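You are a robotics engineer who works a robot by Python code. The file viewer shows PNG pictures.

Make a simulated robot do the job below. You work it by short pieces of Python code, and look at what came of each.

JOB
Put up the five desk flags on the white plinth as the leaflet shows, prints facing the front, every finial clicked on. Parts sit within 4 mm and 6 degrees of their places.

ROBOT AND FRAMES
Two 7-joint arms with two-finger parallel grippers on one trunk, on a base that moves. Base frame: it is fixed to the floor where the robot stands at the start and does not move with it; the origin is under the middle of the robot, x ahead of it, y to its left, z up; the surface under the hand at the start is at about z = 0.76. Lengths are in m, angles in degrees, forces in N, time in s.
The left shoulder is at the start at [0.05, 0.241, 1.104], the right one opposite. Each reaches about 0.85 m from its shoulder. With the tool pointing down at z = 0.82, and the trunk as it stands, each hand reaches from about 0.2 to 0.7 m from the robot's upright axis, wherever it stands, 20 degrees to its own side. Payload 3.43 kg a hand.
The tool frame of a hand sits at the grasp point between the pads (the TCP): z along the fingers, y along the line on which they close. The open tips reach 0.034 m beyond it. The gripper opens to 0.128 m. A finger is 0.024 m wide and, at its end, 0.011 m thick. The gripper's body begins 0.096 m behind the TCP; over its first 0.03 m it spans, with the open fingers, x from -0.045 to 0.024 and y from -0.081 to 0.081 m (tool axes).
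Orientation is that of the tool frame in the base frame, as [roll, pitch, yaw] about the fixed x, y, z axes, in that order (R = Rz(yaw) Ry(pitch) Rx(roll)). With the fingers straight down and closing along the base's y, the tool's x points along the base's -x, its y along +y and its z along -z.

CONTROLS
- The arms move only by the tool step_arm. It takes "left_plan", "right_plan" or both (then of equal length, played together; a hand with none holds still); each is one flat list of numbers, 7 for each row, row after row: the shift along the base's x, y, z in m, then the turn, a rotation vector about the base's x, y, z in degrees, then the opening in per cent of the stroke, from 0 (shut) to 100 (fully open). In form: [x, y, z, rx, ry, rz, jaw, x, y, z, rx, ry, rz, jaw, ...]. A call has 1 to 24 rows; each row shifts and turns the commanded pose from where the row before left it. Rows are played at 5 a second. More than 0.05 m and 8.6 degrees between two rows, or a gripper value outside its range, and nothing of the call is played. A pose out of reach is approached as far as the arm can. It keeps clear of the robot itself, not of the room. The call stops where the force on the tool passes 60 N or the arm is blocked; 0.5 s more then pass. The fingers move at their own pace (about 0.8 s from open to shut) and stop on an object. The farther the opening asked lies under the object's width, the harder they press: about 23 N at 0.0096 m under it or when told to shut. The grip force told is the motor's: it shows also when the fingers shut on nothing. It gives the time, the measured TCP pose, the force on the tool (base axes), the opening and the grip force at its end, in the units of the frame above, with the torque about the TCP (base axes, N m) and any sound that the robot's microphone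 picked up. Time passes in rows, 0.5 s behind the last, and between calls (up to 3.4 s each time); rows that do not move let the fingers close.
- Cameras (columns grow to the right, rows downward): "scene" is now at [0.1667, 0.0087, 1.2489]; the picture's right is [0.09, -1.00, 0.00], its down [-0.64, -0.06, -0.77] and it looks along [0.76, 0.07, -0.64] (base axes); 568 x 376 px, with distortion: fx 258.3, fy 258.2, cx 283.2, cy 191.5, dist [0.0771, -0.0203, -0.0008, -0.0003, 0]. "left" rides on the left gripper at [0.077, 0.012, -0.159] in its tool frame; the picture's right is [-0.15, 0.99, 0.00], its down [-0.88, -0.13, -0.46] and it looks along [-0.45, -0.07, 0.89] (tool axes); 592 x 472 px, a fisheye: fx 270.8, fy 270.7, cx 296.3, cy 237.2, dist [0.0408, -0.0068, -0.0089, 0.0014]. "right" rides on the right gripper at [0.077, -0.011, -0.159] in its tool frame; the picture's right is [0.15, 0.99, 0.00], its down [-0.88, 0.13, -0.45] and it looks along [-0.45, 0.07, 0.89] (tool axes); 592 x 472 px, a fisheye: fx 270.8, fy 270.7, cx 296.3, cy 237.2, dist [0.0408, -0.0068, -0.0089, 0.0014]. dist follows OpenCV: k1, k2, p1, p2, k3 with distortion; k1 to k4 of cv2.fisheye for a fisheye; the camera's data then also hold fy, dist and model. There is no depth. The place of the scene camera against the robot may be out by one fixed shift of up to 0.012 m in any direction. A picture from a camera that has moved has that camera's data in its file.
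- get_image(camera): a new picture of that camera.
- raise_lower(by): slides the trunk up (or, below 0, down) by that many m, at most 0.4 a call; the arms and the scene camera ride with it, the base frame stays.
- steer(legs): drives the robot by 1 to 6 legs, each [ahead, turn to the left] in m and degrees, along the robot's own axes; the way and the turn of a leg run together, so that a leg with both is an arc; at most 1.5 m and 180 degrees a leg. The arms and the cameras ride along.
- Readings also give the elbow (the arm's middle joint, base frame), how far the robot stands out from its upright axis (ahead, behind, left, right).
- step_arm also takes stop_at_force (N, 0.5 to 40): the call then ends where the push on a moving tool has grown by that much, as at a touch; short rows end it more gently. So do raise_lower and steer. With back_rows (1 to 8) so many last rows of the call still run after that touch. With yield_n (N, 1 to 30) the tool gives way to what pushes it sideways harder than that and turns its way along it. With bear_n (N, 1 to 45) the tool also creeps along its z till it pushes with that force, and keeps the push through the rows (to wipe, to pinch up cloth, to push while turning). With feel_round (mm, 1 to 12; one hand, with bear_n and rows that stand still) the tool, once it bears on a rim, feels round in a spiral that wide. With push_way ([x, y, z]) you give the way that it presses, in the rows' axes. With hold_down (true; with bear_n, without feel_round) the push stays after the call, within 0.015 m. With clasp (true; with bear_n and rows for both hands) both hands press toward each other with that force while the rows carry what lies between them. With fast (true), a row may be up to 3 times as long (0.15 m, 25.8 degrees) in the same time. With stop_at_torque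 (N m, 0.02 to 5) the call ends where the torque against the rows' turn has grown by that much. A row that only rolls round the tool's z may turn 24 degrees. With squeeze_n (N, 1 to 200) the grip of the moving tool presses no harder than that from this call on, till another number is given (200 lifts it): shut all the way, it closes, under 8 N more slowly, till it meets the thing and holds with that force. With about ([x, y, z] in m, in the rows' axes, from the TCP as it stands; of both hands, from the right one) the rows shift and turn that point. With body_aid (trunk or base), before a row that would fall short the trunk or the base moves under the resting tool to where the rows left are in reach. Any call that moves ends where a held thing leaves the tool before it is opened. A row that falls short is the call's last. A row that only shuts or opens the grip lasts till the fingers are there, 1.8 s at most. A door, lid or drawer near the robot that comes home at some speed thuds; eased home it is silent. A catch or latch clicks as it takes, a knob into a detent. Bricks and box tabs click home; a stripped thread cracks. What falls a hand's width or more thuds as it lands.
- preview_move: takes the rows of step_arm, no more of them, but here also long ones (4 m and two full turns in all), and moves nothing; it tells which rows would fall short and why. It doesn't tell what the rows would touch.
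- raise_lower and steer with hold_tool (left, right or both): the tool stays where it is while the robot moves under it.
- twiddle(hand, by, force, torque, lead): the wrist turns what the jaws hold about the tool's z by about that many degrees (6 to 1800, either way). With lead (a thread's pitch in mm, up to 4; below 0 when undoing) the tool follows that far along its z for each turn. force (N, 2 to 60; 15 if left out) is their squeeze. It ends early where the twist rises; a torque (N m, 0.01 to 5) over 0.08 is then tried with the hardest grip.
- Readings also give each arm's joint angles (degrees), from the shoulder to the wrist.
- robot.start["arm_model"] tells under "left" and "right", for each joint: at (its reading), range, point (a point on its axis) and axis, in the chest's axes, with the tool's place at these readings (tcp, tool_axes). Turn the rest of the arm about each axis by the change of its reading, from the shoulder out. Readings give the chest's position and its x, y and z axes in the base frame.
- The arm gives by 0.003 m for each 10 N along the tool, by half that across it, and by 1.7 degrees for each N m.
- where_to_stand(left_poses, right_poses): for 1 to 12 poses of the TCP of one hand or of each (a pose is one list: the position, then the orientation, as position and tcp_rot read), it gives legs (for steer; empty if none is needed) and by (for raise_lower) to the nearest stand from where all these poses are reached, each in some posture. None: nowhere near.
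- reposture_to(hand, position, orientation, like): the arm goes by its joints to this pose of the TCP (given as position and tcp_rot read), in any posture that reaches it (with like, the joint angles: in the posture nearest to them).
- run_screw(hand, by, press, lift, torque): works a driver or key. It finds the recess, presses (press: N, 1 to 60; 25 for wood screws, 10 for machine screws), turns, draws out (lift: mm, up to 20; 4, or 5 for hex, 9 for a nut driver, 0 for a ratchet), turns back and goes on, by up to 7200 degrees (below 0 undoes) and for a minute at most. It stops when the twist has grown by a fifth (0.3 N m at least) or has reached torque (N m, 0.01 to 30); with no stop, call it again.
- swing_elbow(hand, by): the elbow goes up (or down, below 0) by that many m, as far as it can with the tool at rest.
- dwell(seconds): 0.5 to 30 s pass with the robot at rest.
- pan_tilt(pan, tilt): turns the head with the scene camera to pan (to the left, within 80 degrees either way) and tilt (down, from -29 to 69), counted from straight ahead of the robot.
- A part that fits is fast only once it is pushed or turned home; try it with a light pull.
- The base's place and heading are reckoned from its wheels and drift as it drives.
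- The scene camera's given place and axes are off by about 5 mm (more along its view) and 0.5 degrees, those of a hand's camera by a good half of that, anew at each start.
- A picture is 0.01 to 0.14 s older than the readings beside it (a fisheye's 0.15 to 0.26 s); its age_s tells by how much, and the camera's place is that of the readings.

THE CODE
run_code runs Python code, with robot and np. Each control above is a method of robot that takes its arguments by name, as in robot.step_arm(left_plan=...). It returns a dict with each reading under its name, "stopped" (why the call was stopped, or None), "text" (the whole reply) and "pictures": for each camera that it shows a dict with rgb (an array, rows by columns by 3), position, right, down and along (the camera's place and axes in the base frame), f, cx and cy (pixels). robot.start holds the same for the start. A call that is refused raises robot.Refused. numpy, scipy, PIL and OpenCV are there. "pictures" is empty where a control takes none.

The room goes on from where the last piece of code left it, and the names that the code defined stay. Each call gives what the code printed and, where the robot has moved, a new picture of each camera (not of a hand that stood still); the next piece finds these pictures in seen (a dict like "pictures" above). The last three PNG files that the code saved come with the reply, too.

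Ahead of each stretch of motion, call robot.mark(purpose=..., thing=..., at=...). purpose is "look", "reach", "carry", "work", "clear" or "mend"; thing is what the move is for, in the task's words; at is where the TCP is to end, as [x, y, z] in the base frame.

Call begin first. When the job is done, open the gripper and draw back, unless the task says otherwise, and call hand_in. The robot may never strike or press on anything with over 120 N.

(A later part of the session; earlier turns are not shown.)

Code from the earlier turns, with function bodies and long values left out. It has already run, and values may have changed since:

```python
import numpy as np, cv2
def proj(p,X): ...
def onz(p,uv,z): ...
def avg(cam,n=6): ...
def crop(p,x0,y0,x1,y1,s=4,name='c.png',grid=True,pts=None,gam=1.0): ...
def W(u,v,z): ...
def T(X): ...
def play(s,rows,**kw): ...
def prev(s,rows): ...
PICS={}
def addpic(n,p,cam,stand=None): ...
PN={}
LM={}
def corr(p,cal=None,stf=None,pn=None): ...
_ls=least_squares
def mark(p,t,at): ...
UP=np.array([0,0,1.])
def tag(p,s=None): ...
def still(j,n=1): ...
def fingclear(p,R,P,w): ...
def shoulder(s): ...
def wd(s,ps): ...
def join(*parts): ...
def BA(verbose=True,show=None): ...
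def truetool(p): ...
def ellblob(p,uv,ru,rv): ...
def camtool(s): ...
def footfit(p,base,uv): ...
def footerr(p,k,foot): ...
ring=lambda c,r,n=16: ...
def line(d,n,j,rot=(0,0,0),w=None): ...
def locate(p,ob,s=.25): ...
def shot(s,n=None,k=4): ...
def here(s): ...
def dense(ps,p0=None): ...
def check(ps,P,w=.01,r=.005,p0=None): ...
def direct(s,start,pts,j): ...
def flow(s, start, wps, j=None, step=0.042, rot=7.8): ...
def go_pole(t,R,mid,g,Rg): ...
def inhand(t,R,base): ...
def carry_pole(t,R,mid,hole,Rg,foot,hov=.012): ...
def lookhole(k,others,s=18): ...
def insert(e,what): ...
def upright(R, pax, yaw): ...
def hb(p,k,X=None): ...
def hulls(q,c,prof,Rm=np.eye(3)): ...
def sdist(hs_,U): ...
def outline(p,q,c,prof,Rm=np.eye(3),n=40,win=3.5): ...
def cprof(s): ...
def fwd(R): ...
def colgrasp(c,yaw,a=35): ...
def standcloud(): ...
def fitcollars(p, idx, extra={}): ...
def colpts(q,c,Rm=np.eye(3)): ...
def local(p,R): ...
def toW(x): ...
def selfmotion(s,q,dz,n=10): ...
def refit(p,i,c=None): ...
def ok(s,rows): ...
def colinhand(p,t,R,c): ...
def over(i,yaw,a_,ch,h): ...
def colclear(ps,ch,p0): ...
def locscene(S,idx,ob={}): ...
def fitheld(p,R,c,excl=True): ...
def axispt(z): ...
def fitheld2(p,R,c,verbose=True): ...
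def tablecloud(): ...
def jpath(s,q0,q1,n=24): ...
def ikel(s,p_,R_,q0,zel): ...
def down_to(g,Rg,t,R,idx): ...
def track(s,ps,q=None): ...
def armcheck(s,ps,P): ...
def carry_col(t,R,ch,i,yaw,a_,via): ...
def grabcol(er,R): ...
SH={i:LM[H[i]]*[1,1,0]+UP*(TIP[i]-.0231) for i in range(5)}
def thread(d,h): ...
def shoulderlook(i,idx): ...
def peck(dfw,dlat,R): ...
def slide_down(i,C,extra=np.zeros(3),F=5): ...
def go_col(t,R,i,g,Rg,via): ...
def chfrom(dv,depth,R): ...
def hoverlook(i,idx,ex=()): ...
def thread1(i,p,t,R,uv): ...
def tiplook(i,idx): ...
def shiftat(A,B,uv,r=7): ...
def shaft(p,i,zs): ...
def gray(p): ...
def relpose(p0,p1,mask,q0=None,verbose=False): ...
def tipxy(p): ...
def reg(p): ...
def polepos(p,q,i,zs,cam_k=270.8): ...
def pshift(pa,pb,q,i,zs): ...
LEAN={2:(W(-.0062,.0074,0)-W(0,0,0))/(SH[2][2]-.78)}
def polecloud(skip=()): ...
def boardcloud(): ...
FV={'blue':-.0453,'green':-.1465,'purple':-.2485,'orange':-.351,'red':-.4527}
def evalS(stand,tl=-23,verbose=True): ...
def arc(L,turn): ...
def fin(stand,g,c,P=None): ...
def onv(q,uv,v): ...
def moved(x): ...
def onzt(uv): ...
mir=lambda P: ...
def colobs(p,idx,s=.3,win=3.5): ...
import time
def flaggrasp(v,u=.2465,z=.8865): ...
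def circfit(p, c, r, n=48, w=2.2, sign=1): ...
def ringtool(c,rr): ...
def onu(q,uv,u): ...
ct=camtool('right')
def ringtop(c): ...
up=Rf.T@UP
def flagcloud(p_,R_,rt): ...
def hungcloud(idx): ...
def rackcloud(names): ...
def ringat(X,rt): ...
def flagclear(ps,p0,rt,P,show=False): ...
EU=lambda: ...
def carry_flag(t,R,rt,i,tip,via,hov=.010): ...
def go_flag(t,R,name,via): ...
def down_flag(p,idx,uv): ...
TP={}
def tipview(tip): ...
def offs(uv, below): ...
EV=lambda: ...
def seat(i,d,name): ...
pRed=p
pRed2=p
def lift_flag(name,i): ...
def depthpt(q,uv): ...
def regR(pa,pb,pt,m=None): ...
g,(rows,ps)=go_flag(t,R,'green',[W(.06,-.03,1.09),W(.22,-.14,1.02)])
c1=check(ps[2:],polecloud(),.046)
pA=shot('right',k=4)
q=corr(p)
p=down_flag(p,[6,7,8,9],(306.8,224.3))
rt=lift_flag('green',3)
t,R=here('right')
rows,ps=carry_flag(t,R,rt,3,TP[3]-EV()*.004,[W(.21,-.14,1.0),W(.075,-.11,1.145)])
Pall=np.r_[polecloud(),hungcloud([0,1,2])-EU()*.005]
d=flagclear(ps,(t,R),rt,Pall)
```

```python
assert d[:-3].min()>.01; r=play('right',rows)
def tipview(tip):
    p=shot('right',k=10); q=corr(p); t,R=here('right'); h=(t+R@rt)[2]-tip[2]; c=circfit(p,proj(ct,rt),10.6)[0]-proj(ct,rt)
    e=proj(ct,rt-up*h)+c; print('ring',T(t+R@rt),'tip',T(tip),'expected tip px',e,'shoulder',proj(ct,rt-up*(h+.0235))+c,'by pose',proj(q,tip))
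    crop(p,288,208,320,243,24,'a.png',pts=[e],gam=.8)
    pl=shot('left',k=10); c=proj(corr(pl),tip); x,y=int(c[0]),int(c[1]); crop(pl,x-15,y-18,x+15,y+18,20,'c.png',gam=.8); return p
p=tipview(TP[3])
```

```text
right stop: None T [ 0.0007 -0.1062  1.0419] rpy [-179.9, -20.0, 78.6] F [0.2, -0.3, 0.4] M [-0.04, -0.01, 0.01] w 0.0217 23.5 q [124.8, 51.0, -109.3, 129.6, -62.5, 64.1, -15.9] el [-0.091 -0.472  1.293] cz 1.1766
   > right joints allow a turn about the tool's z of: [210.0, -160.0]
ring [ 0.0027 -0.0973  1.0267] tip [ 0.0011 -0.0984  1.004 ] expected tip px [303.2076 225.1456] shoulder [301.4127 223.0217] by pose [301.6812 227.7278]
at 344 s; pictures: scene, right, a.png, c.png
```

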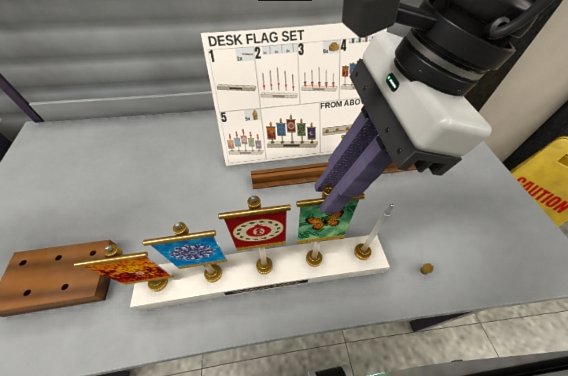

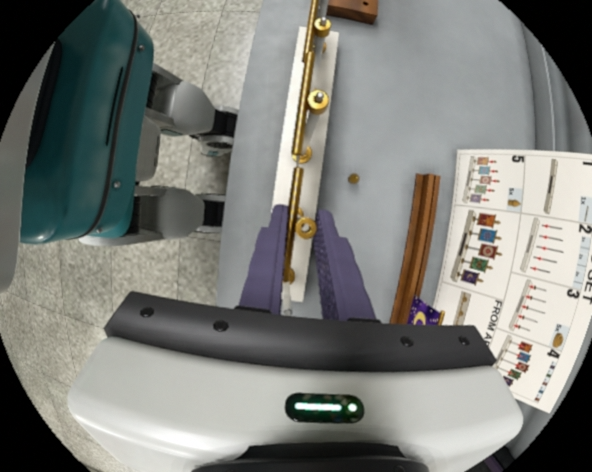

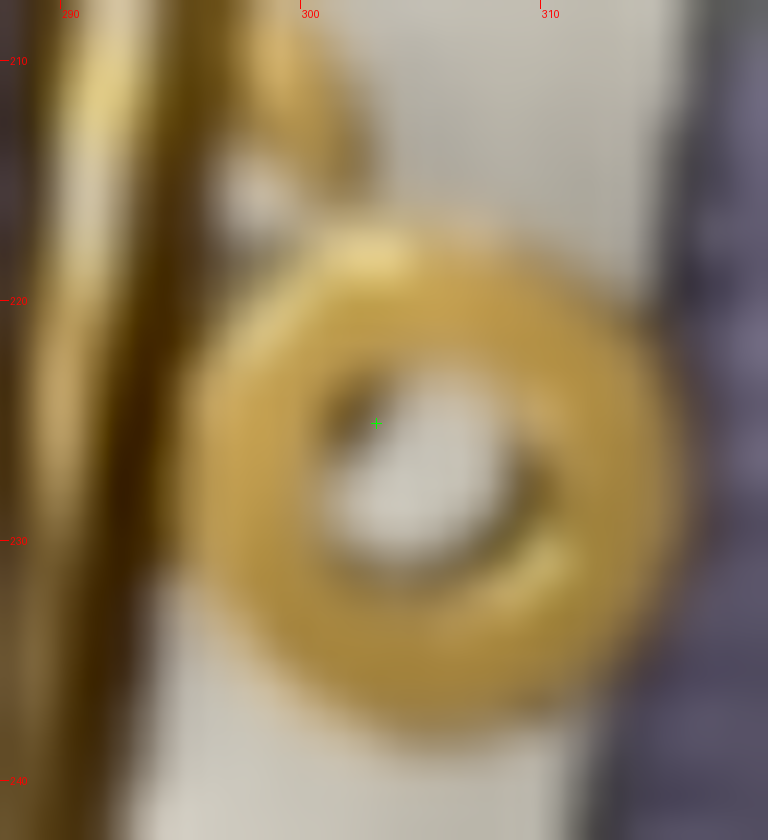

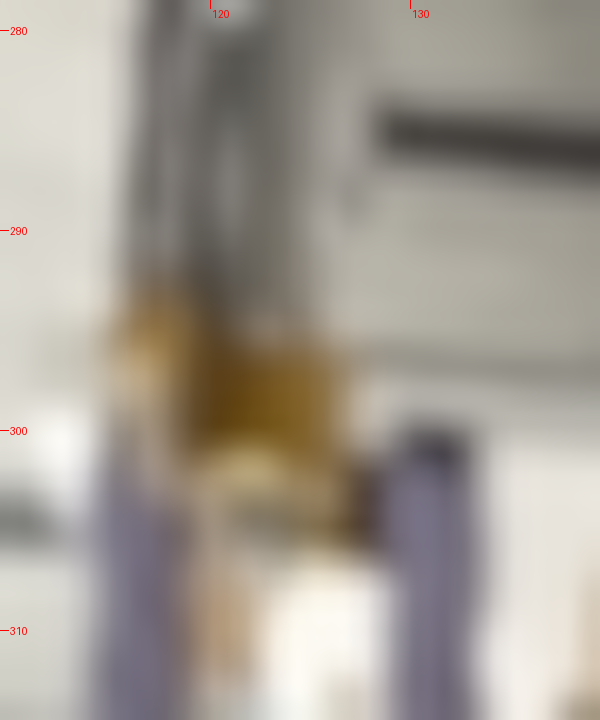

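```python
r=play('right',np.r_[line(-EU()*.0022-UP*.0055,2,0),still(0)]); p=tipview(TP[3])
```

```text
right stop: None T [-0.0022 -0.1067  1.0363] rpy [-180.0, -20.0, 78.7] F [0.3, 0.4, 0.1] M [-0.01, 0.04, -0.01] w 0.0217 23.0 q [124.4, 51.4, -109.7, 130.7, -63.5, 63.4, -15.3] el [-0.093 -0.472  1.287] cz 1.1766
   > right joints allow a turn about the tool's z of: [210.0, -160.0]
ring [-0.0001 -0.0983  1.021 ] tip [ 0.0011 -0.0984  1.004 ] expected tip px [303.6797 225.8343] shoulder [301.7936 223.6022] by pose [305.5774 226.9807]
at 345 s; pictures: scene, right, a.png, c.png
```

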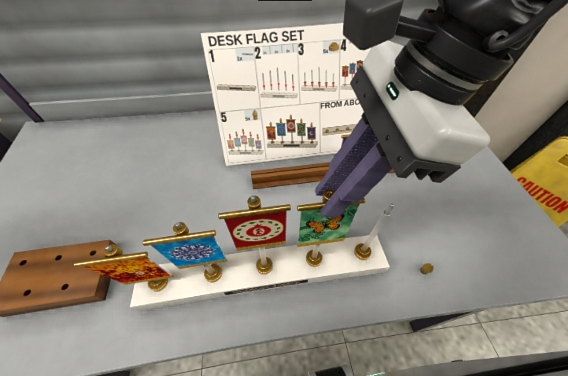

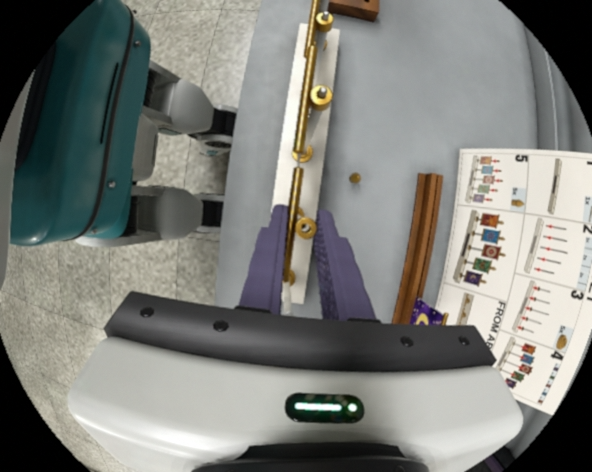

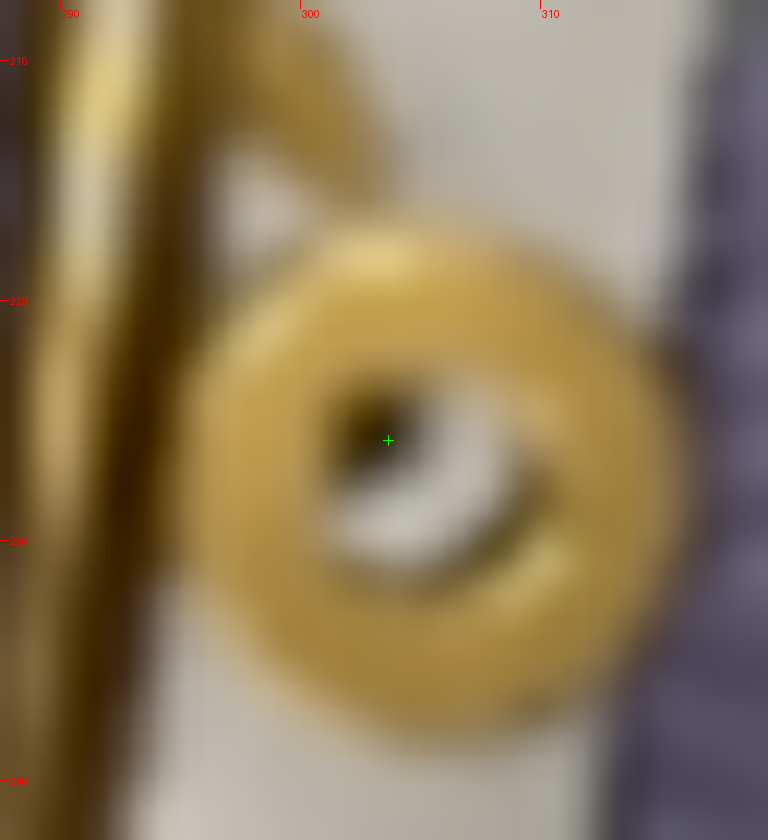

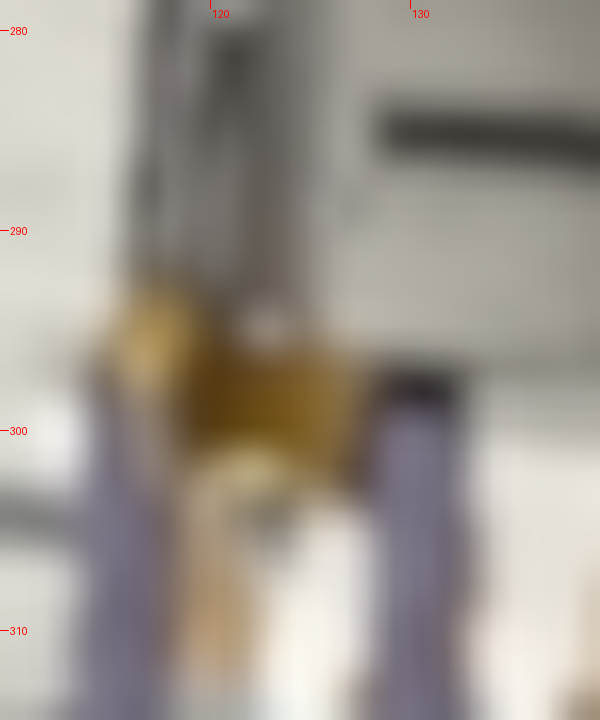

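```python
def seat(i,d,name):
    t,R=here('right'); h=(t+R@rt)[2]-.0125-SH[i][2]; g1=max(h-.0231-.003,0)
    rows=np.r_[line(-UP*g1+d,1,0),still(0),line(-UP*.011,4,0,w=[2,2,3,4]),line(-UP*(h-g1-.011-.003)+(SH[i]-t-R@rt-d)*[1,1,0],2,0),line(-UP*.008,3,0)]; ok('right',rows)
    mark('work',name+' flag onto its pole',t-UP*h); r=play('right',rows,stop_at_force=3.5)
    t,R=here('right'); print(T(t+R@rt)-[0,0,.0125],SH[i][2])
    p=shot('right',k=6); crop(p,265,150,345,280,8,'a.png',gam=.8); crop(p,288,208,320,243,24,'b.png',pts=[proj(ct,rt-up*.0125)+[.7,0]],gam=.8); return t,R
t,R=seat(3,-EU()*.0008+EV()*.0008,'green')
```

```text
right stop: stopped in row 10 (right hand): the force on the tool changed by as much as was asked; the commanded pose now lies on the row's line, as far along as the tool got T [-0.0006 -0.1059  1.0121] rpy [-180.0, -20.0, 78.6] F [1.0, 0.7, -0.1] M [-0.01, 0.02, 0.0] w 0.0217 23.2 q [121.3, 51.1, -111.7, 131.6, -68.2, 60.7, -14.3] el [-0.086 -0.474  1.281] cz 1.1766
   > right joints allow a turn about the tool's z of: [210.0, -160.0]
   > stopped in row 10 (right hand): the force on the tool changed by as much as was asked; the commanded pose now lies on the row's line, as far along as the tool got
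[ 0.0024 -0.0979  0.9835] 0.9809
at 348 s; pictures: scene, right, a.png, b.png
```

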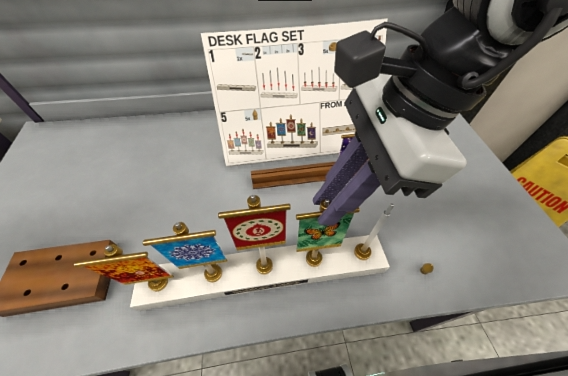

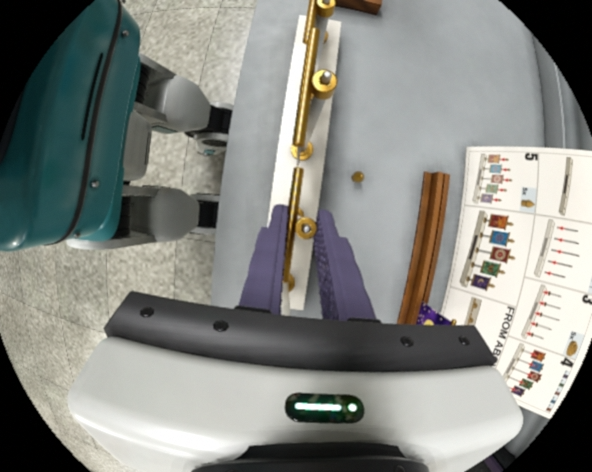

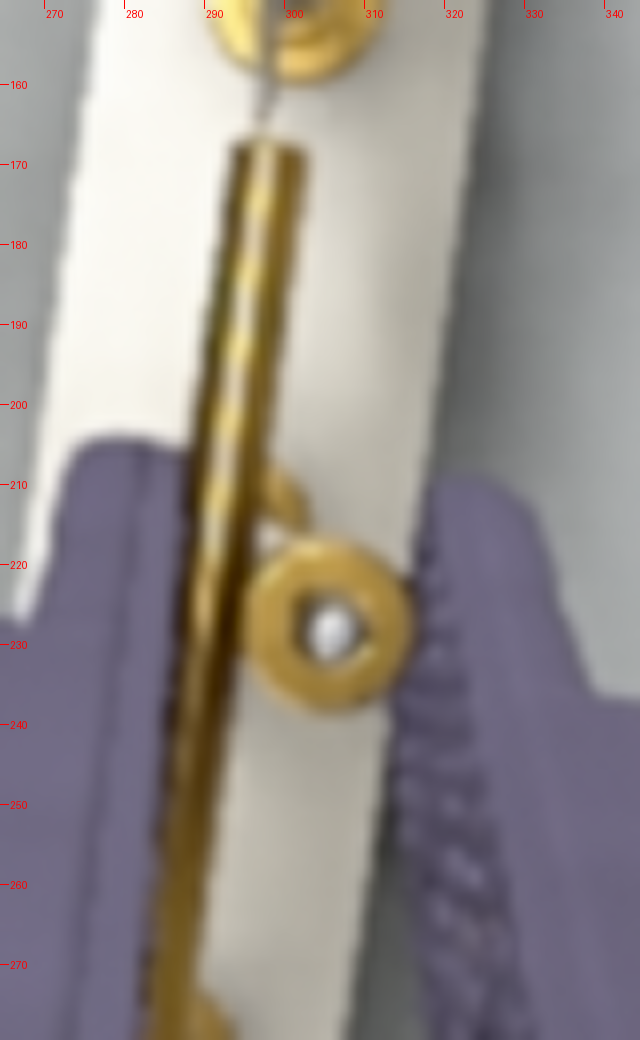

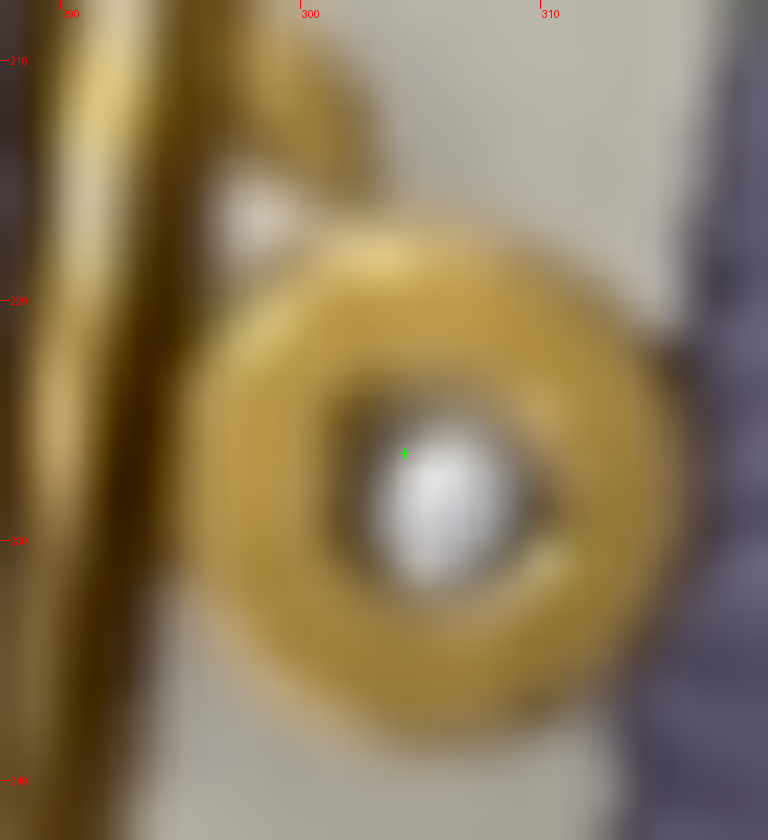

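```python
g,(rows,ps)=go_flag(t,R,'purple',[W(.06,-.125,1.055),W(.22,-.245,1.01)]); rows[:2,6]=42
print(len(rows)); c1=check(ps[2:],polecloud(),.046); check(ps,boardcloud(),.046,p0=(t,R)); armcheck('right',ps,polecloud()); ok('right',rows); assert c1>.012
mark('clear','green flag',t+UP*.04); r=play('right',np.r_[still(42),rows[:2]])
pA=shot('right',k=4); crop(pA,255,30,355,290,4,'b.png',gam=.8)
mark('reach','purple flag',g); r=play('right',rows[2:])
p=shot('right',k=8); q=corr(p)
crop(p,250,130,350,240,9,'a.png',pts=proj(q,[W(.252,FV['purple'],.891)]),gam=.8)
```

```text
12
hand clear 0.146 at 0.0, finger clear 0.021 at 0.0, rows 10
hand clear 0.099 at 11.8, finger clear 0.084 at 11.8, rows 12
arm clear 0.198 at 0.0 end q [ 101.   43. -111.   67.  -58.   73.  -71.] elbow [-0.032 -0.439  1.214]
right stop: None T [-0.0035 -0.1064  1.0515] rpy [-180.0, -20.0, 78.6] F [-0.3, -0.1, 0.3] M [0.0, -0.02, -0.05] w 0.0539 0.0 q [124.9, 51.7, -106.9, 129.9, -61.5, 65.9, -15.2] el [-0.094 -0.472  1.292] cz 1.1766
   > right joints allow a turn about the tool's z of: [210.0, -160.0]
right stop: None T [ 0.246  -0.2577  0.9456] rpy [-179.9, -20.0, 78.6] F [0.3, -0.6, -0.1] M [-0.02, -0.02, -0.01] w 0.0459 0.0 q [100.0, 43.9, -110.0, 68.0, -59.2, 73.4, -70.4] el [-0.034 -0.441  1.212] cz 1.1766
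   > right joints allow a turn about the tool's z of: [250.0, -100.0]
at 351 s; pictures: scene, right, b.png, a.png
```

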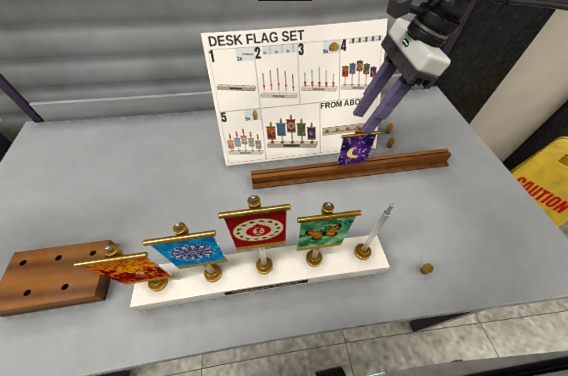

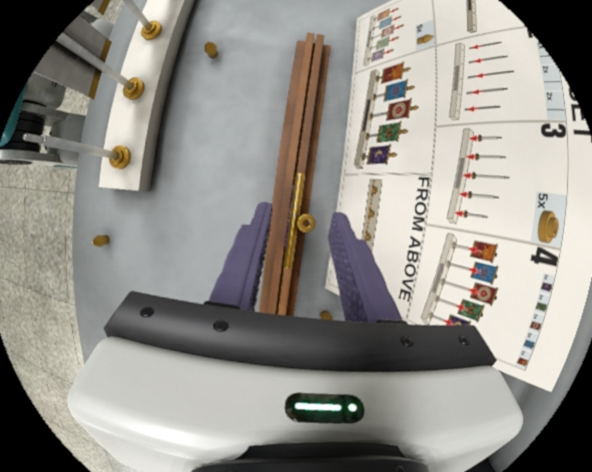

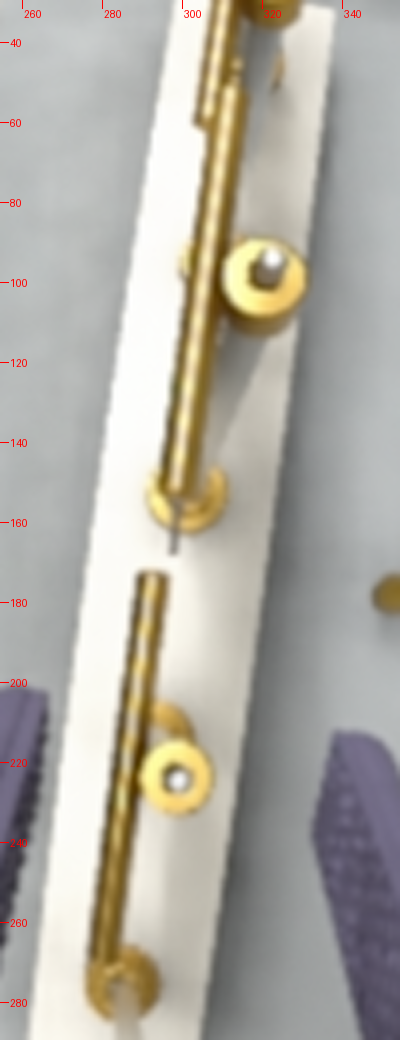

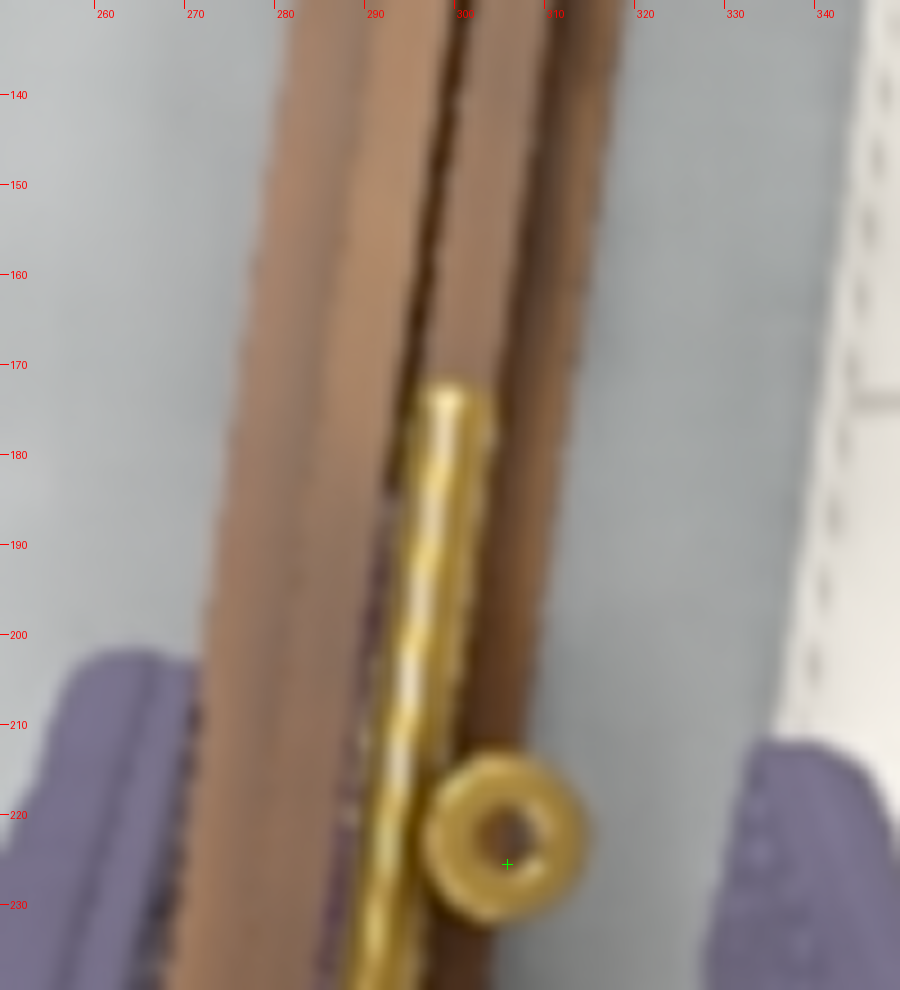

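```python
pPur=p; t,R=fitcollars(p,[8,7,6]); q=corr(p); c,rr,n=circfit(p,(305.5,222.6),9.2); X=onz(q,c,.8905); print(T(X))
g=flaggrasp(T(X)[1],T(X)[0]-.0056,.885); d=g-t; print(d)
rows=np.r_[line(d,4,36,w=[14,14,9,4]),still(36)]; ok('right',rows); r=play('right',rows)
p=shot('right',k=4); print(circfit(p,(307,229.5),11,w=3)); crop(p,255,160,345,270,9,'a.png',gam=.8)
```

```text
pts [(8, 37, np.float64(0.3)), (7, 39, np.float64(0.17)), (6, 38, np.float64(0.7))] pn [ 0.4 -1.1  0.1] [-0.    0.15  0.14]
[ 0.2514 -0.2488  0.8905]
[ 0.0009  0.0013 -0.0402]
right stop: None T [ 0.2466 -0.257   0.9074] rpy [-180.0, -20.1, 78.6] F [1.2, -0.5, 0.0] M [0.01, -0.04, 0.0] w 0.0459 0.0 q [95.7, 43.2, -110.0, 67.0, -60.1, 69.7, -71.7] el [-0.032 -0.44   1.191] cz 1.1766
   > right joints allow a turn about the tool's z of: [250.0, -100.0]
(array([307.4867, 229.4592]), np.float64(10.739594065986315), 46)
at 352 s; pictures: scene, right, a.png
```

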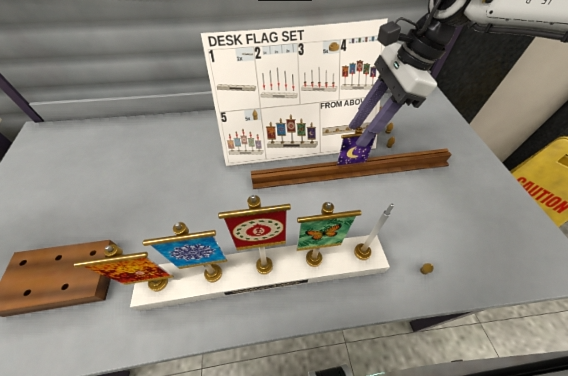

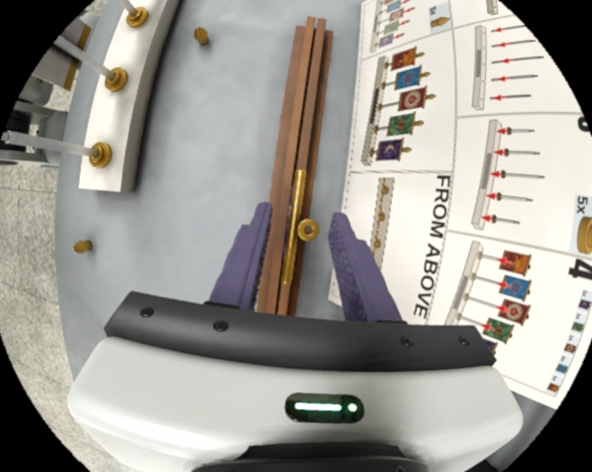

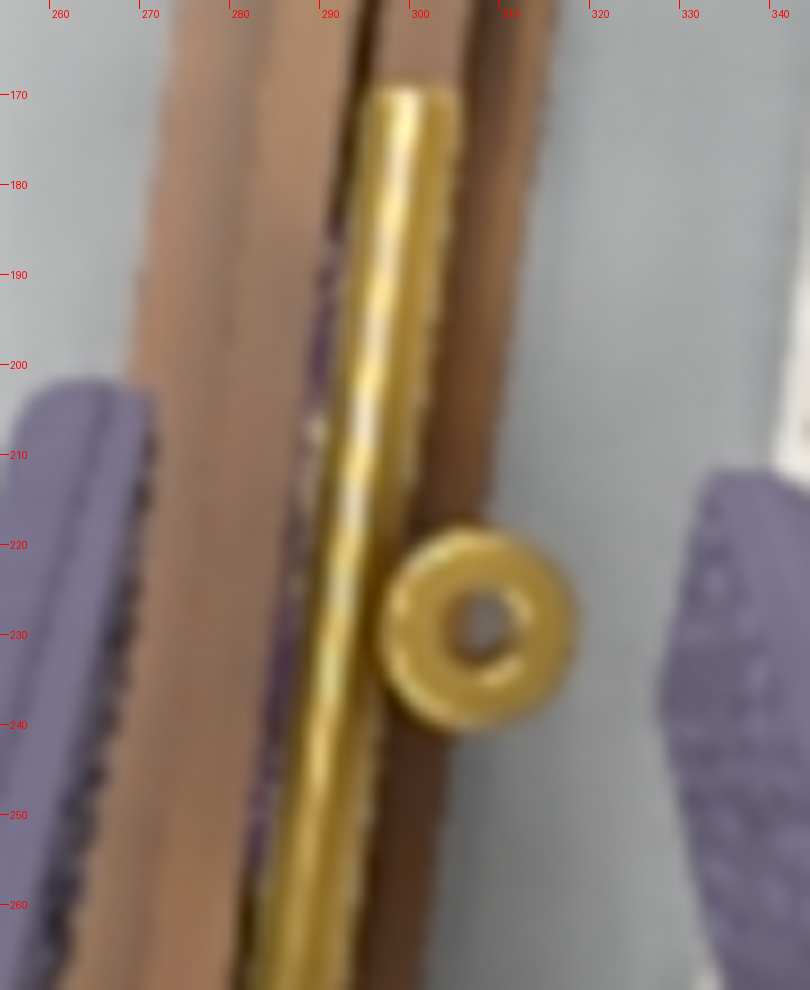

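```python
rt=lift_flag('purple',4)-up*.001
t,R=here('right'); print(T(t)); LEAN[3]=-EU()*.02; TP[4]=TP[4]-EU()*.0022+EV()*.0006
rows,ps=carry_flag(t,R,rt,4,TP[4]-EV()*.004,[W(.21,-.24,.995),W(.075,-.21,1.112)],hov=.007)
Pall=np.r_[polecloud(),hungcloud([0,1,2,3])-EU()*.004]
d=flagclear(ps,(t,R),rt,Pall)
rows[-3,:3]+=EV()*.002; rows[-2,:3]+=EV()*.002
check(ps[:-3],Pall,.022,p0=(t,R)); print(wd('right',ps).min()); ok('right',rows); assert d[:-3].min()>.009
r=play('right',rows); p=tipview(TP[4])
```

```text
right stop: None T [ 0.2466 -0.2571  0.9073] rpy [-180.0, -20.0, 78.5] F [-0.8, -0.1, 0.8] M [0.02, -0.01, -0.02] w 0.022 22.7 q [95.7, 43.2, -110.0, 67.0, -60.1, 69.6, -71.7] el [-0.032 -0.44   1.191] cz 1.1766
   > right joints allow a turn about the tool's z of: [250.0, -100.0]
right stop: None T [ 0.2476 -0.2565  0.9449] rpy [-180.0, -20.0, 78.5] F [0.3, -0.2, 0.3] M [0.01, 0.04, 0.03] w 0.022 22.2 q [100.3, 43.2, -110.9, 67.4, -58.5, 72.9, -70.6] el [-0.028 -0.437  1.213] cz 1.1767
   > right joints allow a turn about the tool's z of: [250.0, -100.0]
[304.6482 229.4393] 10.932740747483502 48
[ 0.2472 -0.2564  0.9451]
flag clear [228, 204, 174, 142, 110, 76, 41, 17, 17, 21, 21, 13, 4, 4]
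hand clear 0.171 at 10.8, finger clear 0.041 at 10.8, rows 11
0.278
right stop: None T [-0.0007 -0.2047  1.0034] rpy [-179.9, -20.1, 78.6] F [-0.3, -0.5, -0.9] M [-0.03, 0.02, 0.02] w 0.022 23.6 q [120.4, 73.1, -112.8, 133.0, -68.9, 71.8, -31.7] el [-0.17  -0.537  1.227] cz 1.1775
   > right joints allow a turn about the tool's z of: [210.0, -140.0]
ring [ 0.0016 -0.1979  0.9863] tip [ 0.0011 -0.2     0.97  ] expected tip px [303.5192 227.3661] shoulder [301.664  225.0014] by pose [302.5948 230.2154]
at 358 s; pictures: scene, right, a.png, c.png
```

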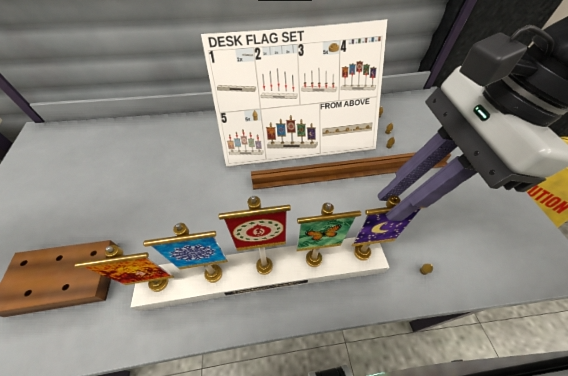

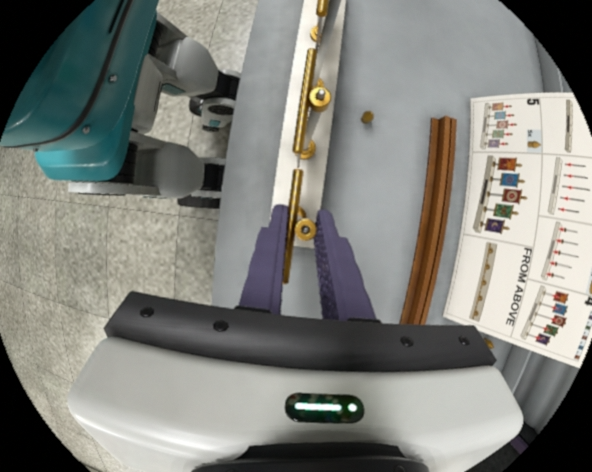

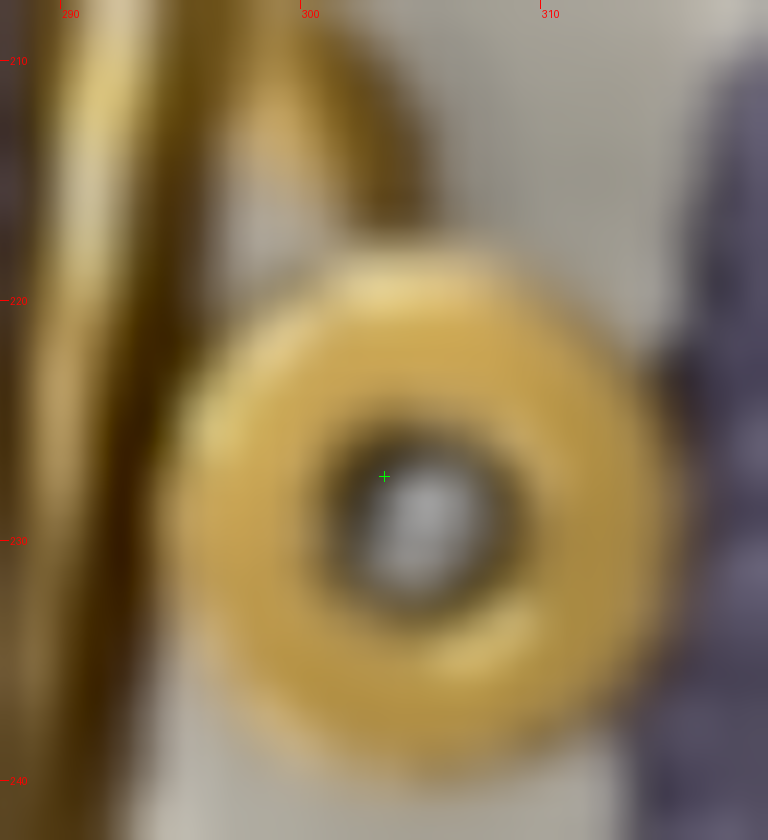

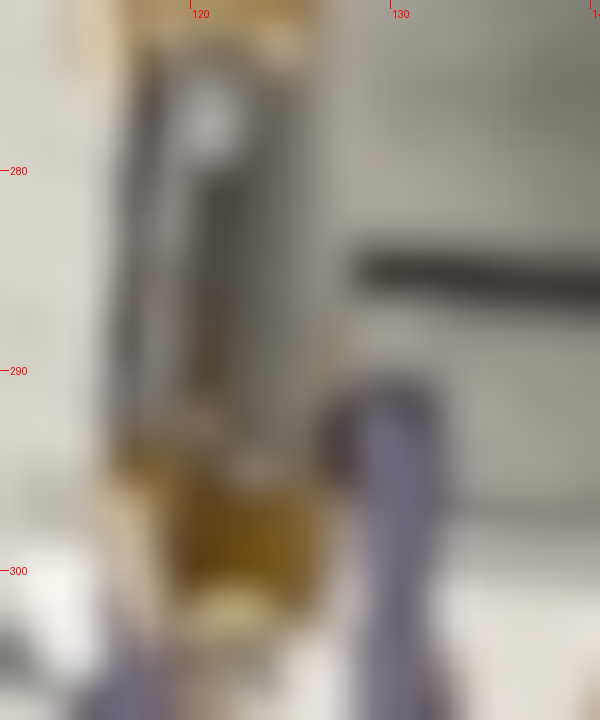

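```python
t,R=seat(4,EU()*.0008-EV()*.0017,'purple')
```

```text
right stop: stopped in row 11 (right hand): the force on the tool changed by as much as was asked; the commanded pose now lies on the row's line, as far along as the tool got T [-0.0027 -0.2057  0.9777] rpy [-179.9, -20.0, 78.5] F [0.3, -0.3, 0.9] M [0.0, -0.01, -0.02] w 0.022 23.4 q [116.5, 73.5, -114.4, 134.1, -73.4, 68.5, -31.6] el [-0.164 -0.538  1.219] cz 1.1774
   > right joints allow a turn about the tool's z of: [210.0, -140.0]
   > stopped in row 11 (right hand): the force on the tool changed by as much as was asked; the commanded pose now lies on the row's line, as far along as the tool got
[-0.0004 -0.1977  0.9479] 0.9469
at 361 s; pictures: scene, right, a.png, b.png
```

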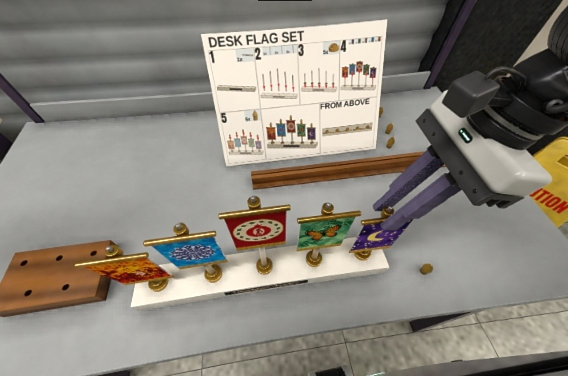

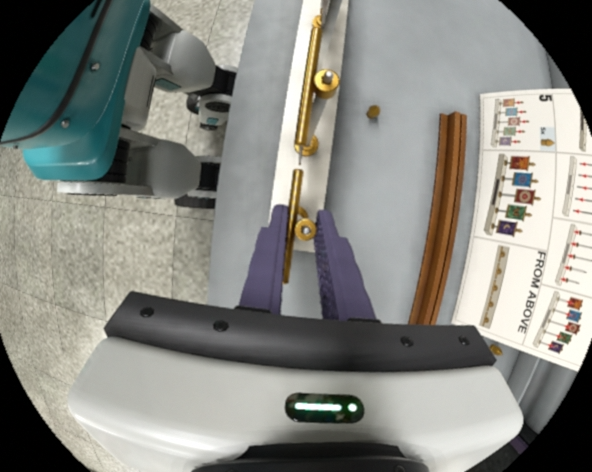

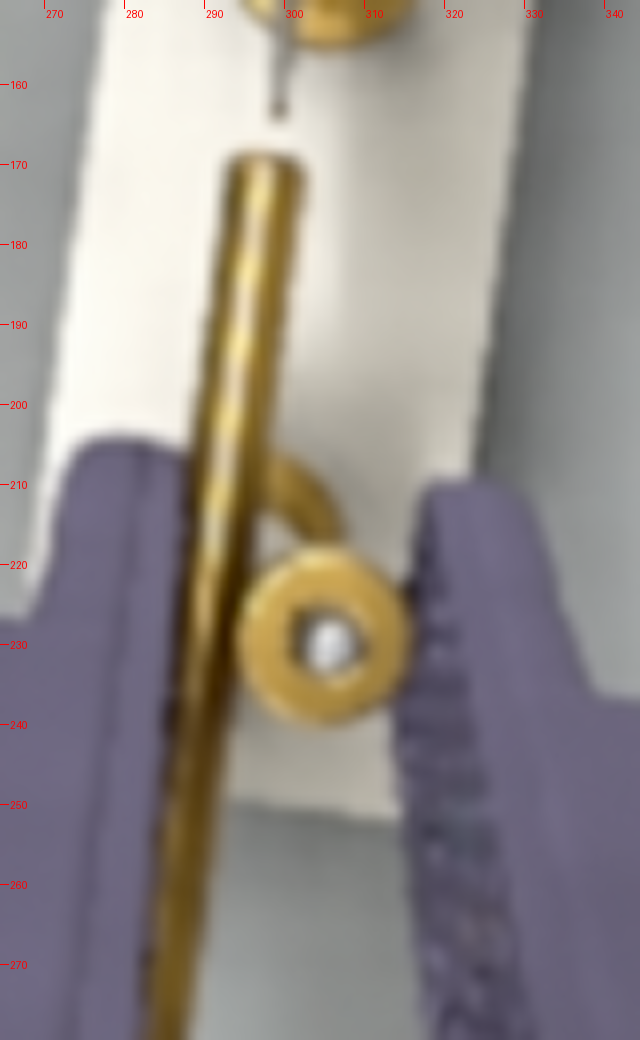

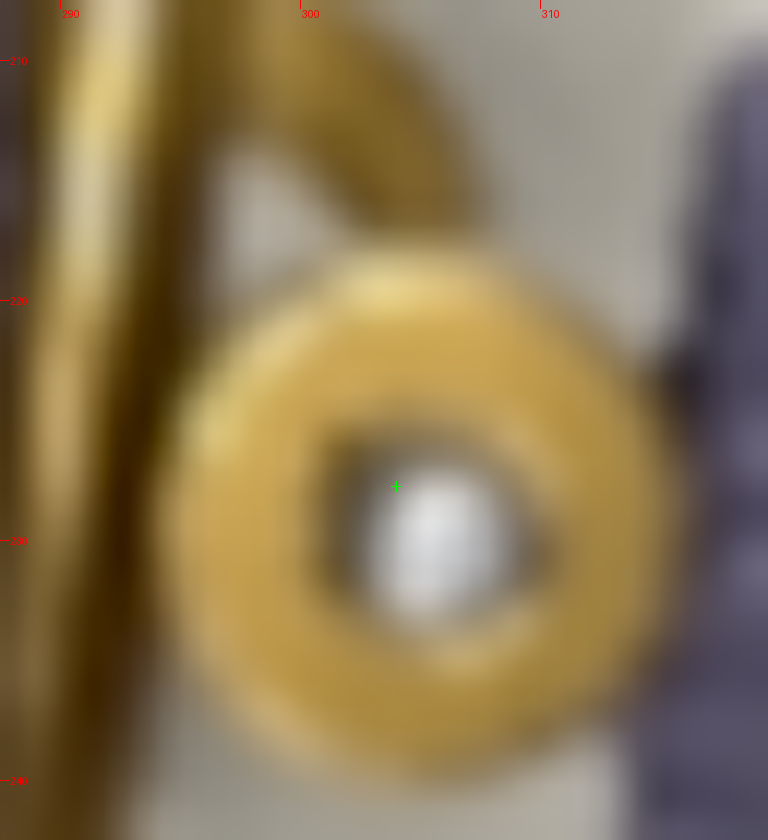

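```python
S=avg('scene',12); tag(S,'scene'); addpic('S160',S,'scene'); locscene(S,[6,7,9]); qs=corr(S)
qa=corr(pRed); qb=corr(pRed2)
crop(pRed,330,125,480,220,7,'a.png',gam=.8); crop(S,372,100,404,156,16,'b.png',gam=.8)
pl=PICS['L98']; crop(pl,305,252,337,298,20,'c.png',gam=.8)
```

```text
scene pn [ 0.1 -0.  -0.1] [-0.01 -0.02 -0.06]
at 361 s; pictures: a.png, b.png, c.png
```

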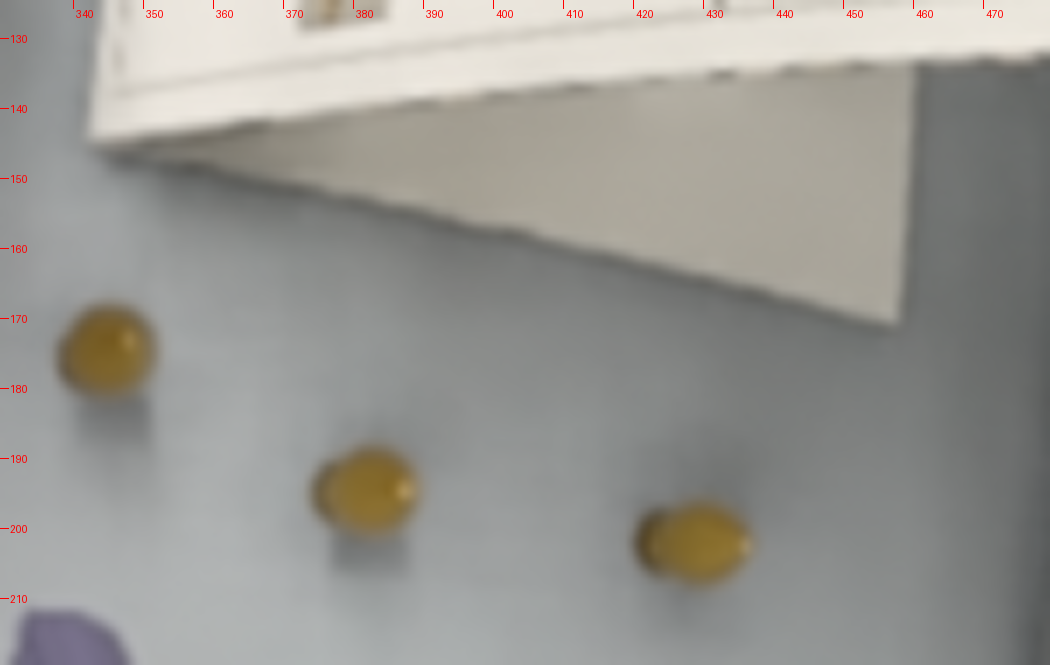

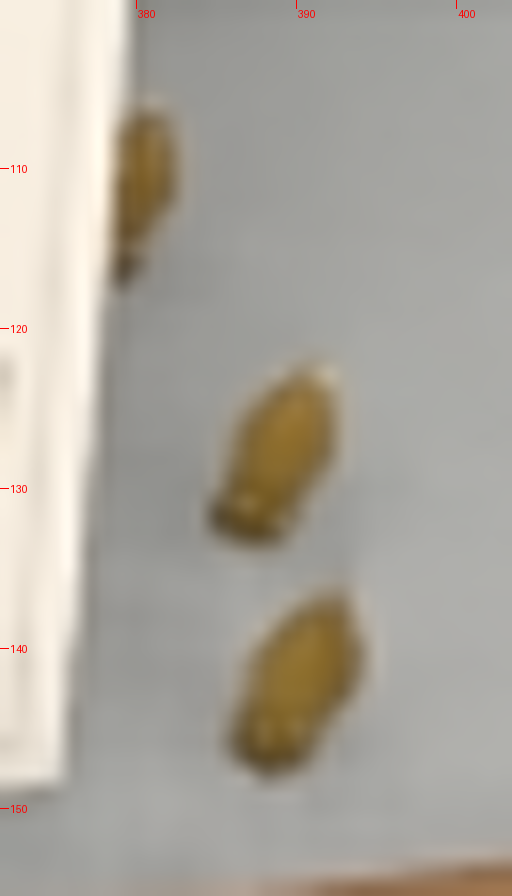

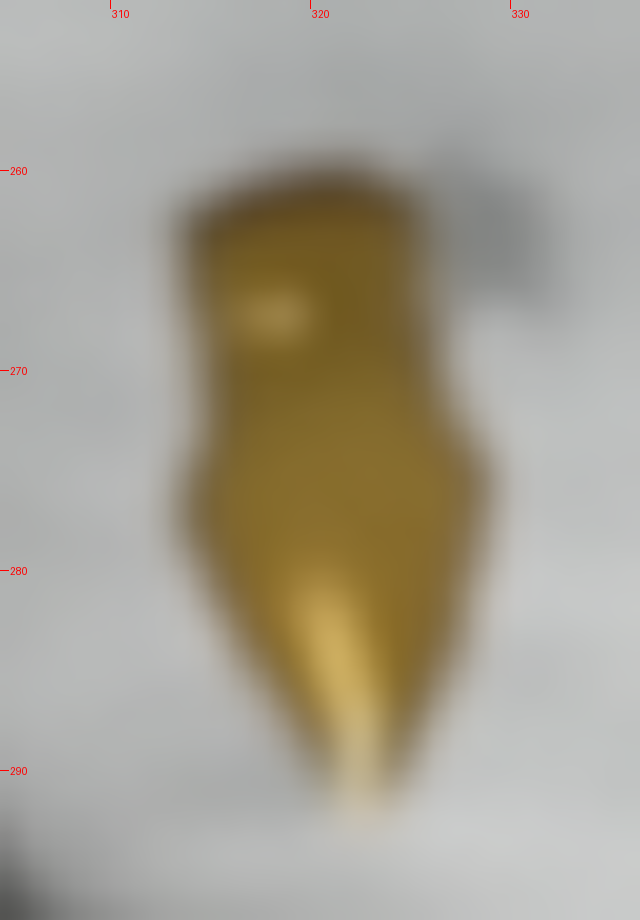

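```python
def fprof(s):
    r0,z1,rb,zb,rm,zt=s; return [(r0,0,r0,z1),(r0,z1,rb,zb),(rb,zb,rm,(zb+zt)/2),(rm,(zb+zt)/2,.001,zt)]
FS=np.array([.0067,.013,.0086,.018,.006,.038]); TZf=LM['h2'][2]-.0352
FP={1:W(.091,-.026,TZf),2:W(-.042,-.324,TZf)}
for k,uv in{3:(429.3,202.2),4:(382.4,194.6),5:(345.2,174.5)}.items(): FP[k]=onz(qa,uv,TZf+.018)-UP*.018
print({k:T(v).round(4) for k,v in FP.items()})
Rn=[k for k in PICS if k[0]=='R' and PICS[k]['stand']==2]
use={}
for n in Rn+['S160','L94','L98','L97','L109','L80']:
    p=PICS[n]; q=corr(p)
    for k in FP:
        c=proj(q,FP[k]+UP*.018)
        if not(25<c[0]<567 and 25<c[1]<(350 if n[0]=='S' else 290)): continue
        if n not in PN: continue
        U=outline(p,q,FP[k],fprof(FS),win=3.5)
        if len(U)>=30: use[n,k]=U
print([(k,len(U)) for k,U in use.items()])
def ffit(use):
    ks=sorted(FP); qq={n:corr(PICS[n]) for n,k in use}; names=list(use)
    def f(x):
        s=x[:6]; z=x[6]; P={k:np.r_[x[7+2*i:9+2*i],z] for i,k in enumerate(ks)}; sh=x[17:].reshape(-1,2)
        return np.concatenate([sdist(hulls(qq[n],P[k],fprof(s)),use[n,k]-sh[j])/.3 for j,(n,k) in enumerate(names)]+[sh.ravel()/.35,(s-FS)/.003,[(z-TZf)/.0006]])
    x0=np.r_[FS,TZf,np.concatenate([FP[k][:2] for k in ks]),np.zeros(2*len(names))]
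    s=_ls(f,x0,x_scale=np.r_[[.001]*17,[1]*2*len(names)],loss='soft_l1',max_nfev=15); x=s.x
    print((x[:6]*1000).round(1),x[6],{nk:x[17+2*j:19+2*j].round(1).tolist() for j,nk in enumerate(names)})
    for i,k in enumerate(ks): FP[k]=np.r_[x[7+2*i:9+2*i],x[6]]
    return x[:6]
t_=time.time(); FS=ffit(use); print(time.time()-t_,{k:T(v).round(4) for k,v in FP.items()})
print(T(onz(qa,(342,145),.763)),T(onz(qa,(458,171),.763)))
```

```text
{1: array([ 0.091 , -0.026 ,  0.7607]), 2: array([-0.042 , -0.324 ,  0.7607]), 3: array([ 0.4369, -0.4024,  0.7607]), 4: array([ 0.363 , -0.4044,  0.7607]), 5: array([ 0.308 , -0.3865,  0.7607])}
[(('R113', 1), 40), (('R113', 2), 40), (('R113', 4), 33), (('R115', 3), 40), (('R134', 2), 32), (('R134', 3), 40), (('R134', 4), 40), (('R134', 5), 40), (('R159', 1), 33), (('S160', 2), 39), (('S160', 3), 37), (('S160', 4), 39), (('S160', 5), 38), (('L80', 1), 40)]
[ 7.2 12.   8.6 17.5  6.4 34.4] 0.7606724978129038 {('R113', 1): [0.1, 0.0], ('R113', 2): [-0.1, 0.1], ('R113', 4): [0.1, 0.7], ('R115', 3): [0.2, -0.0], ('R134', 2): [0.5, -0.0], ('R134', 3): [-0.2, -0.0], ('R134', 4): [-0.1, -0.1], ('R134', 5): [0.0, -0.0], ('R159', 1): [-0.0, 0.3], ('S160', 2): [-0.0, 0.3], ('S160', 3): [0.3, -0.2], ('S160', 4): [-0.0, -0.2], ('S160', 5): [0.1, -0.1], ('L80', 1): [0.2, 0.0]}
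15.916886806488037 {1: array([ 0.0933, -0.0246,  0.7607]), 2: array([-0.0419, -0.3215,  0.7607]), 3: array([ 0.4383, -0.4022,  0.7607]), 4: array([ 0.3639, -0.4045,  0.7607]), 5: array([ 0.3084, -0.3865,  0.7607])}
[ 0.3015 -0.3441  0.763 ] [ 0.4923 -0.3429  0.763 ]
at 361 s; pictures: none, as the robot has not moved
```

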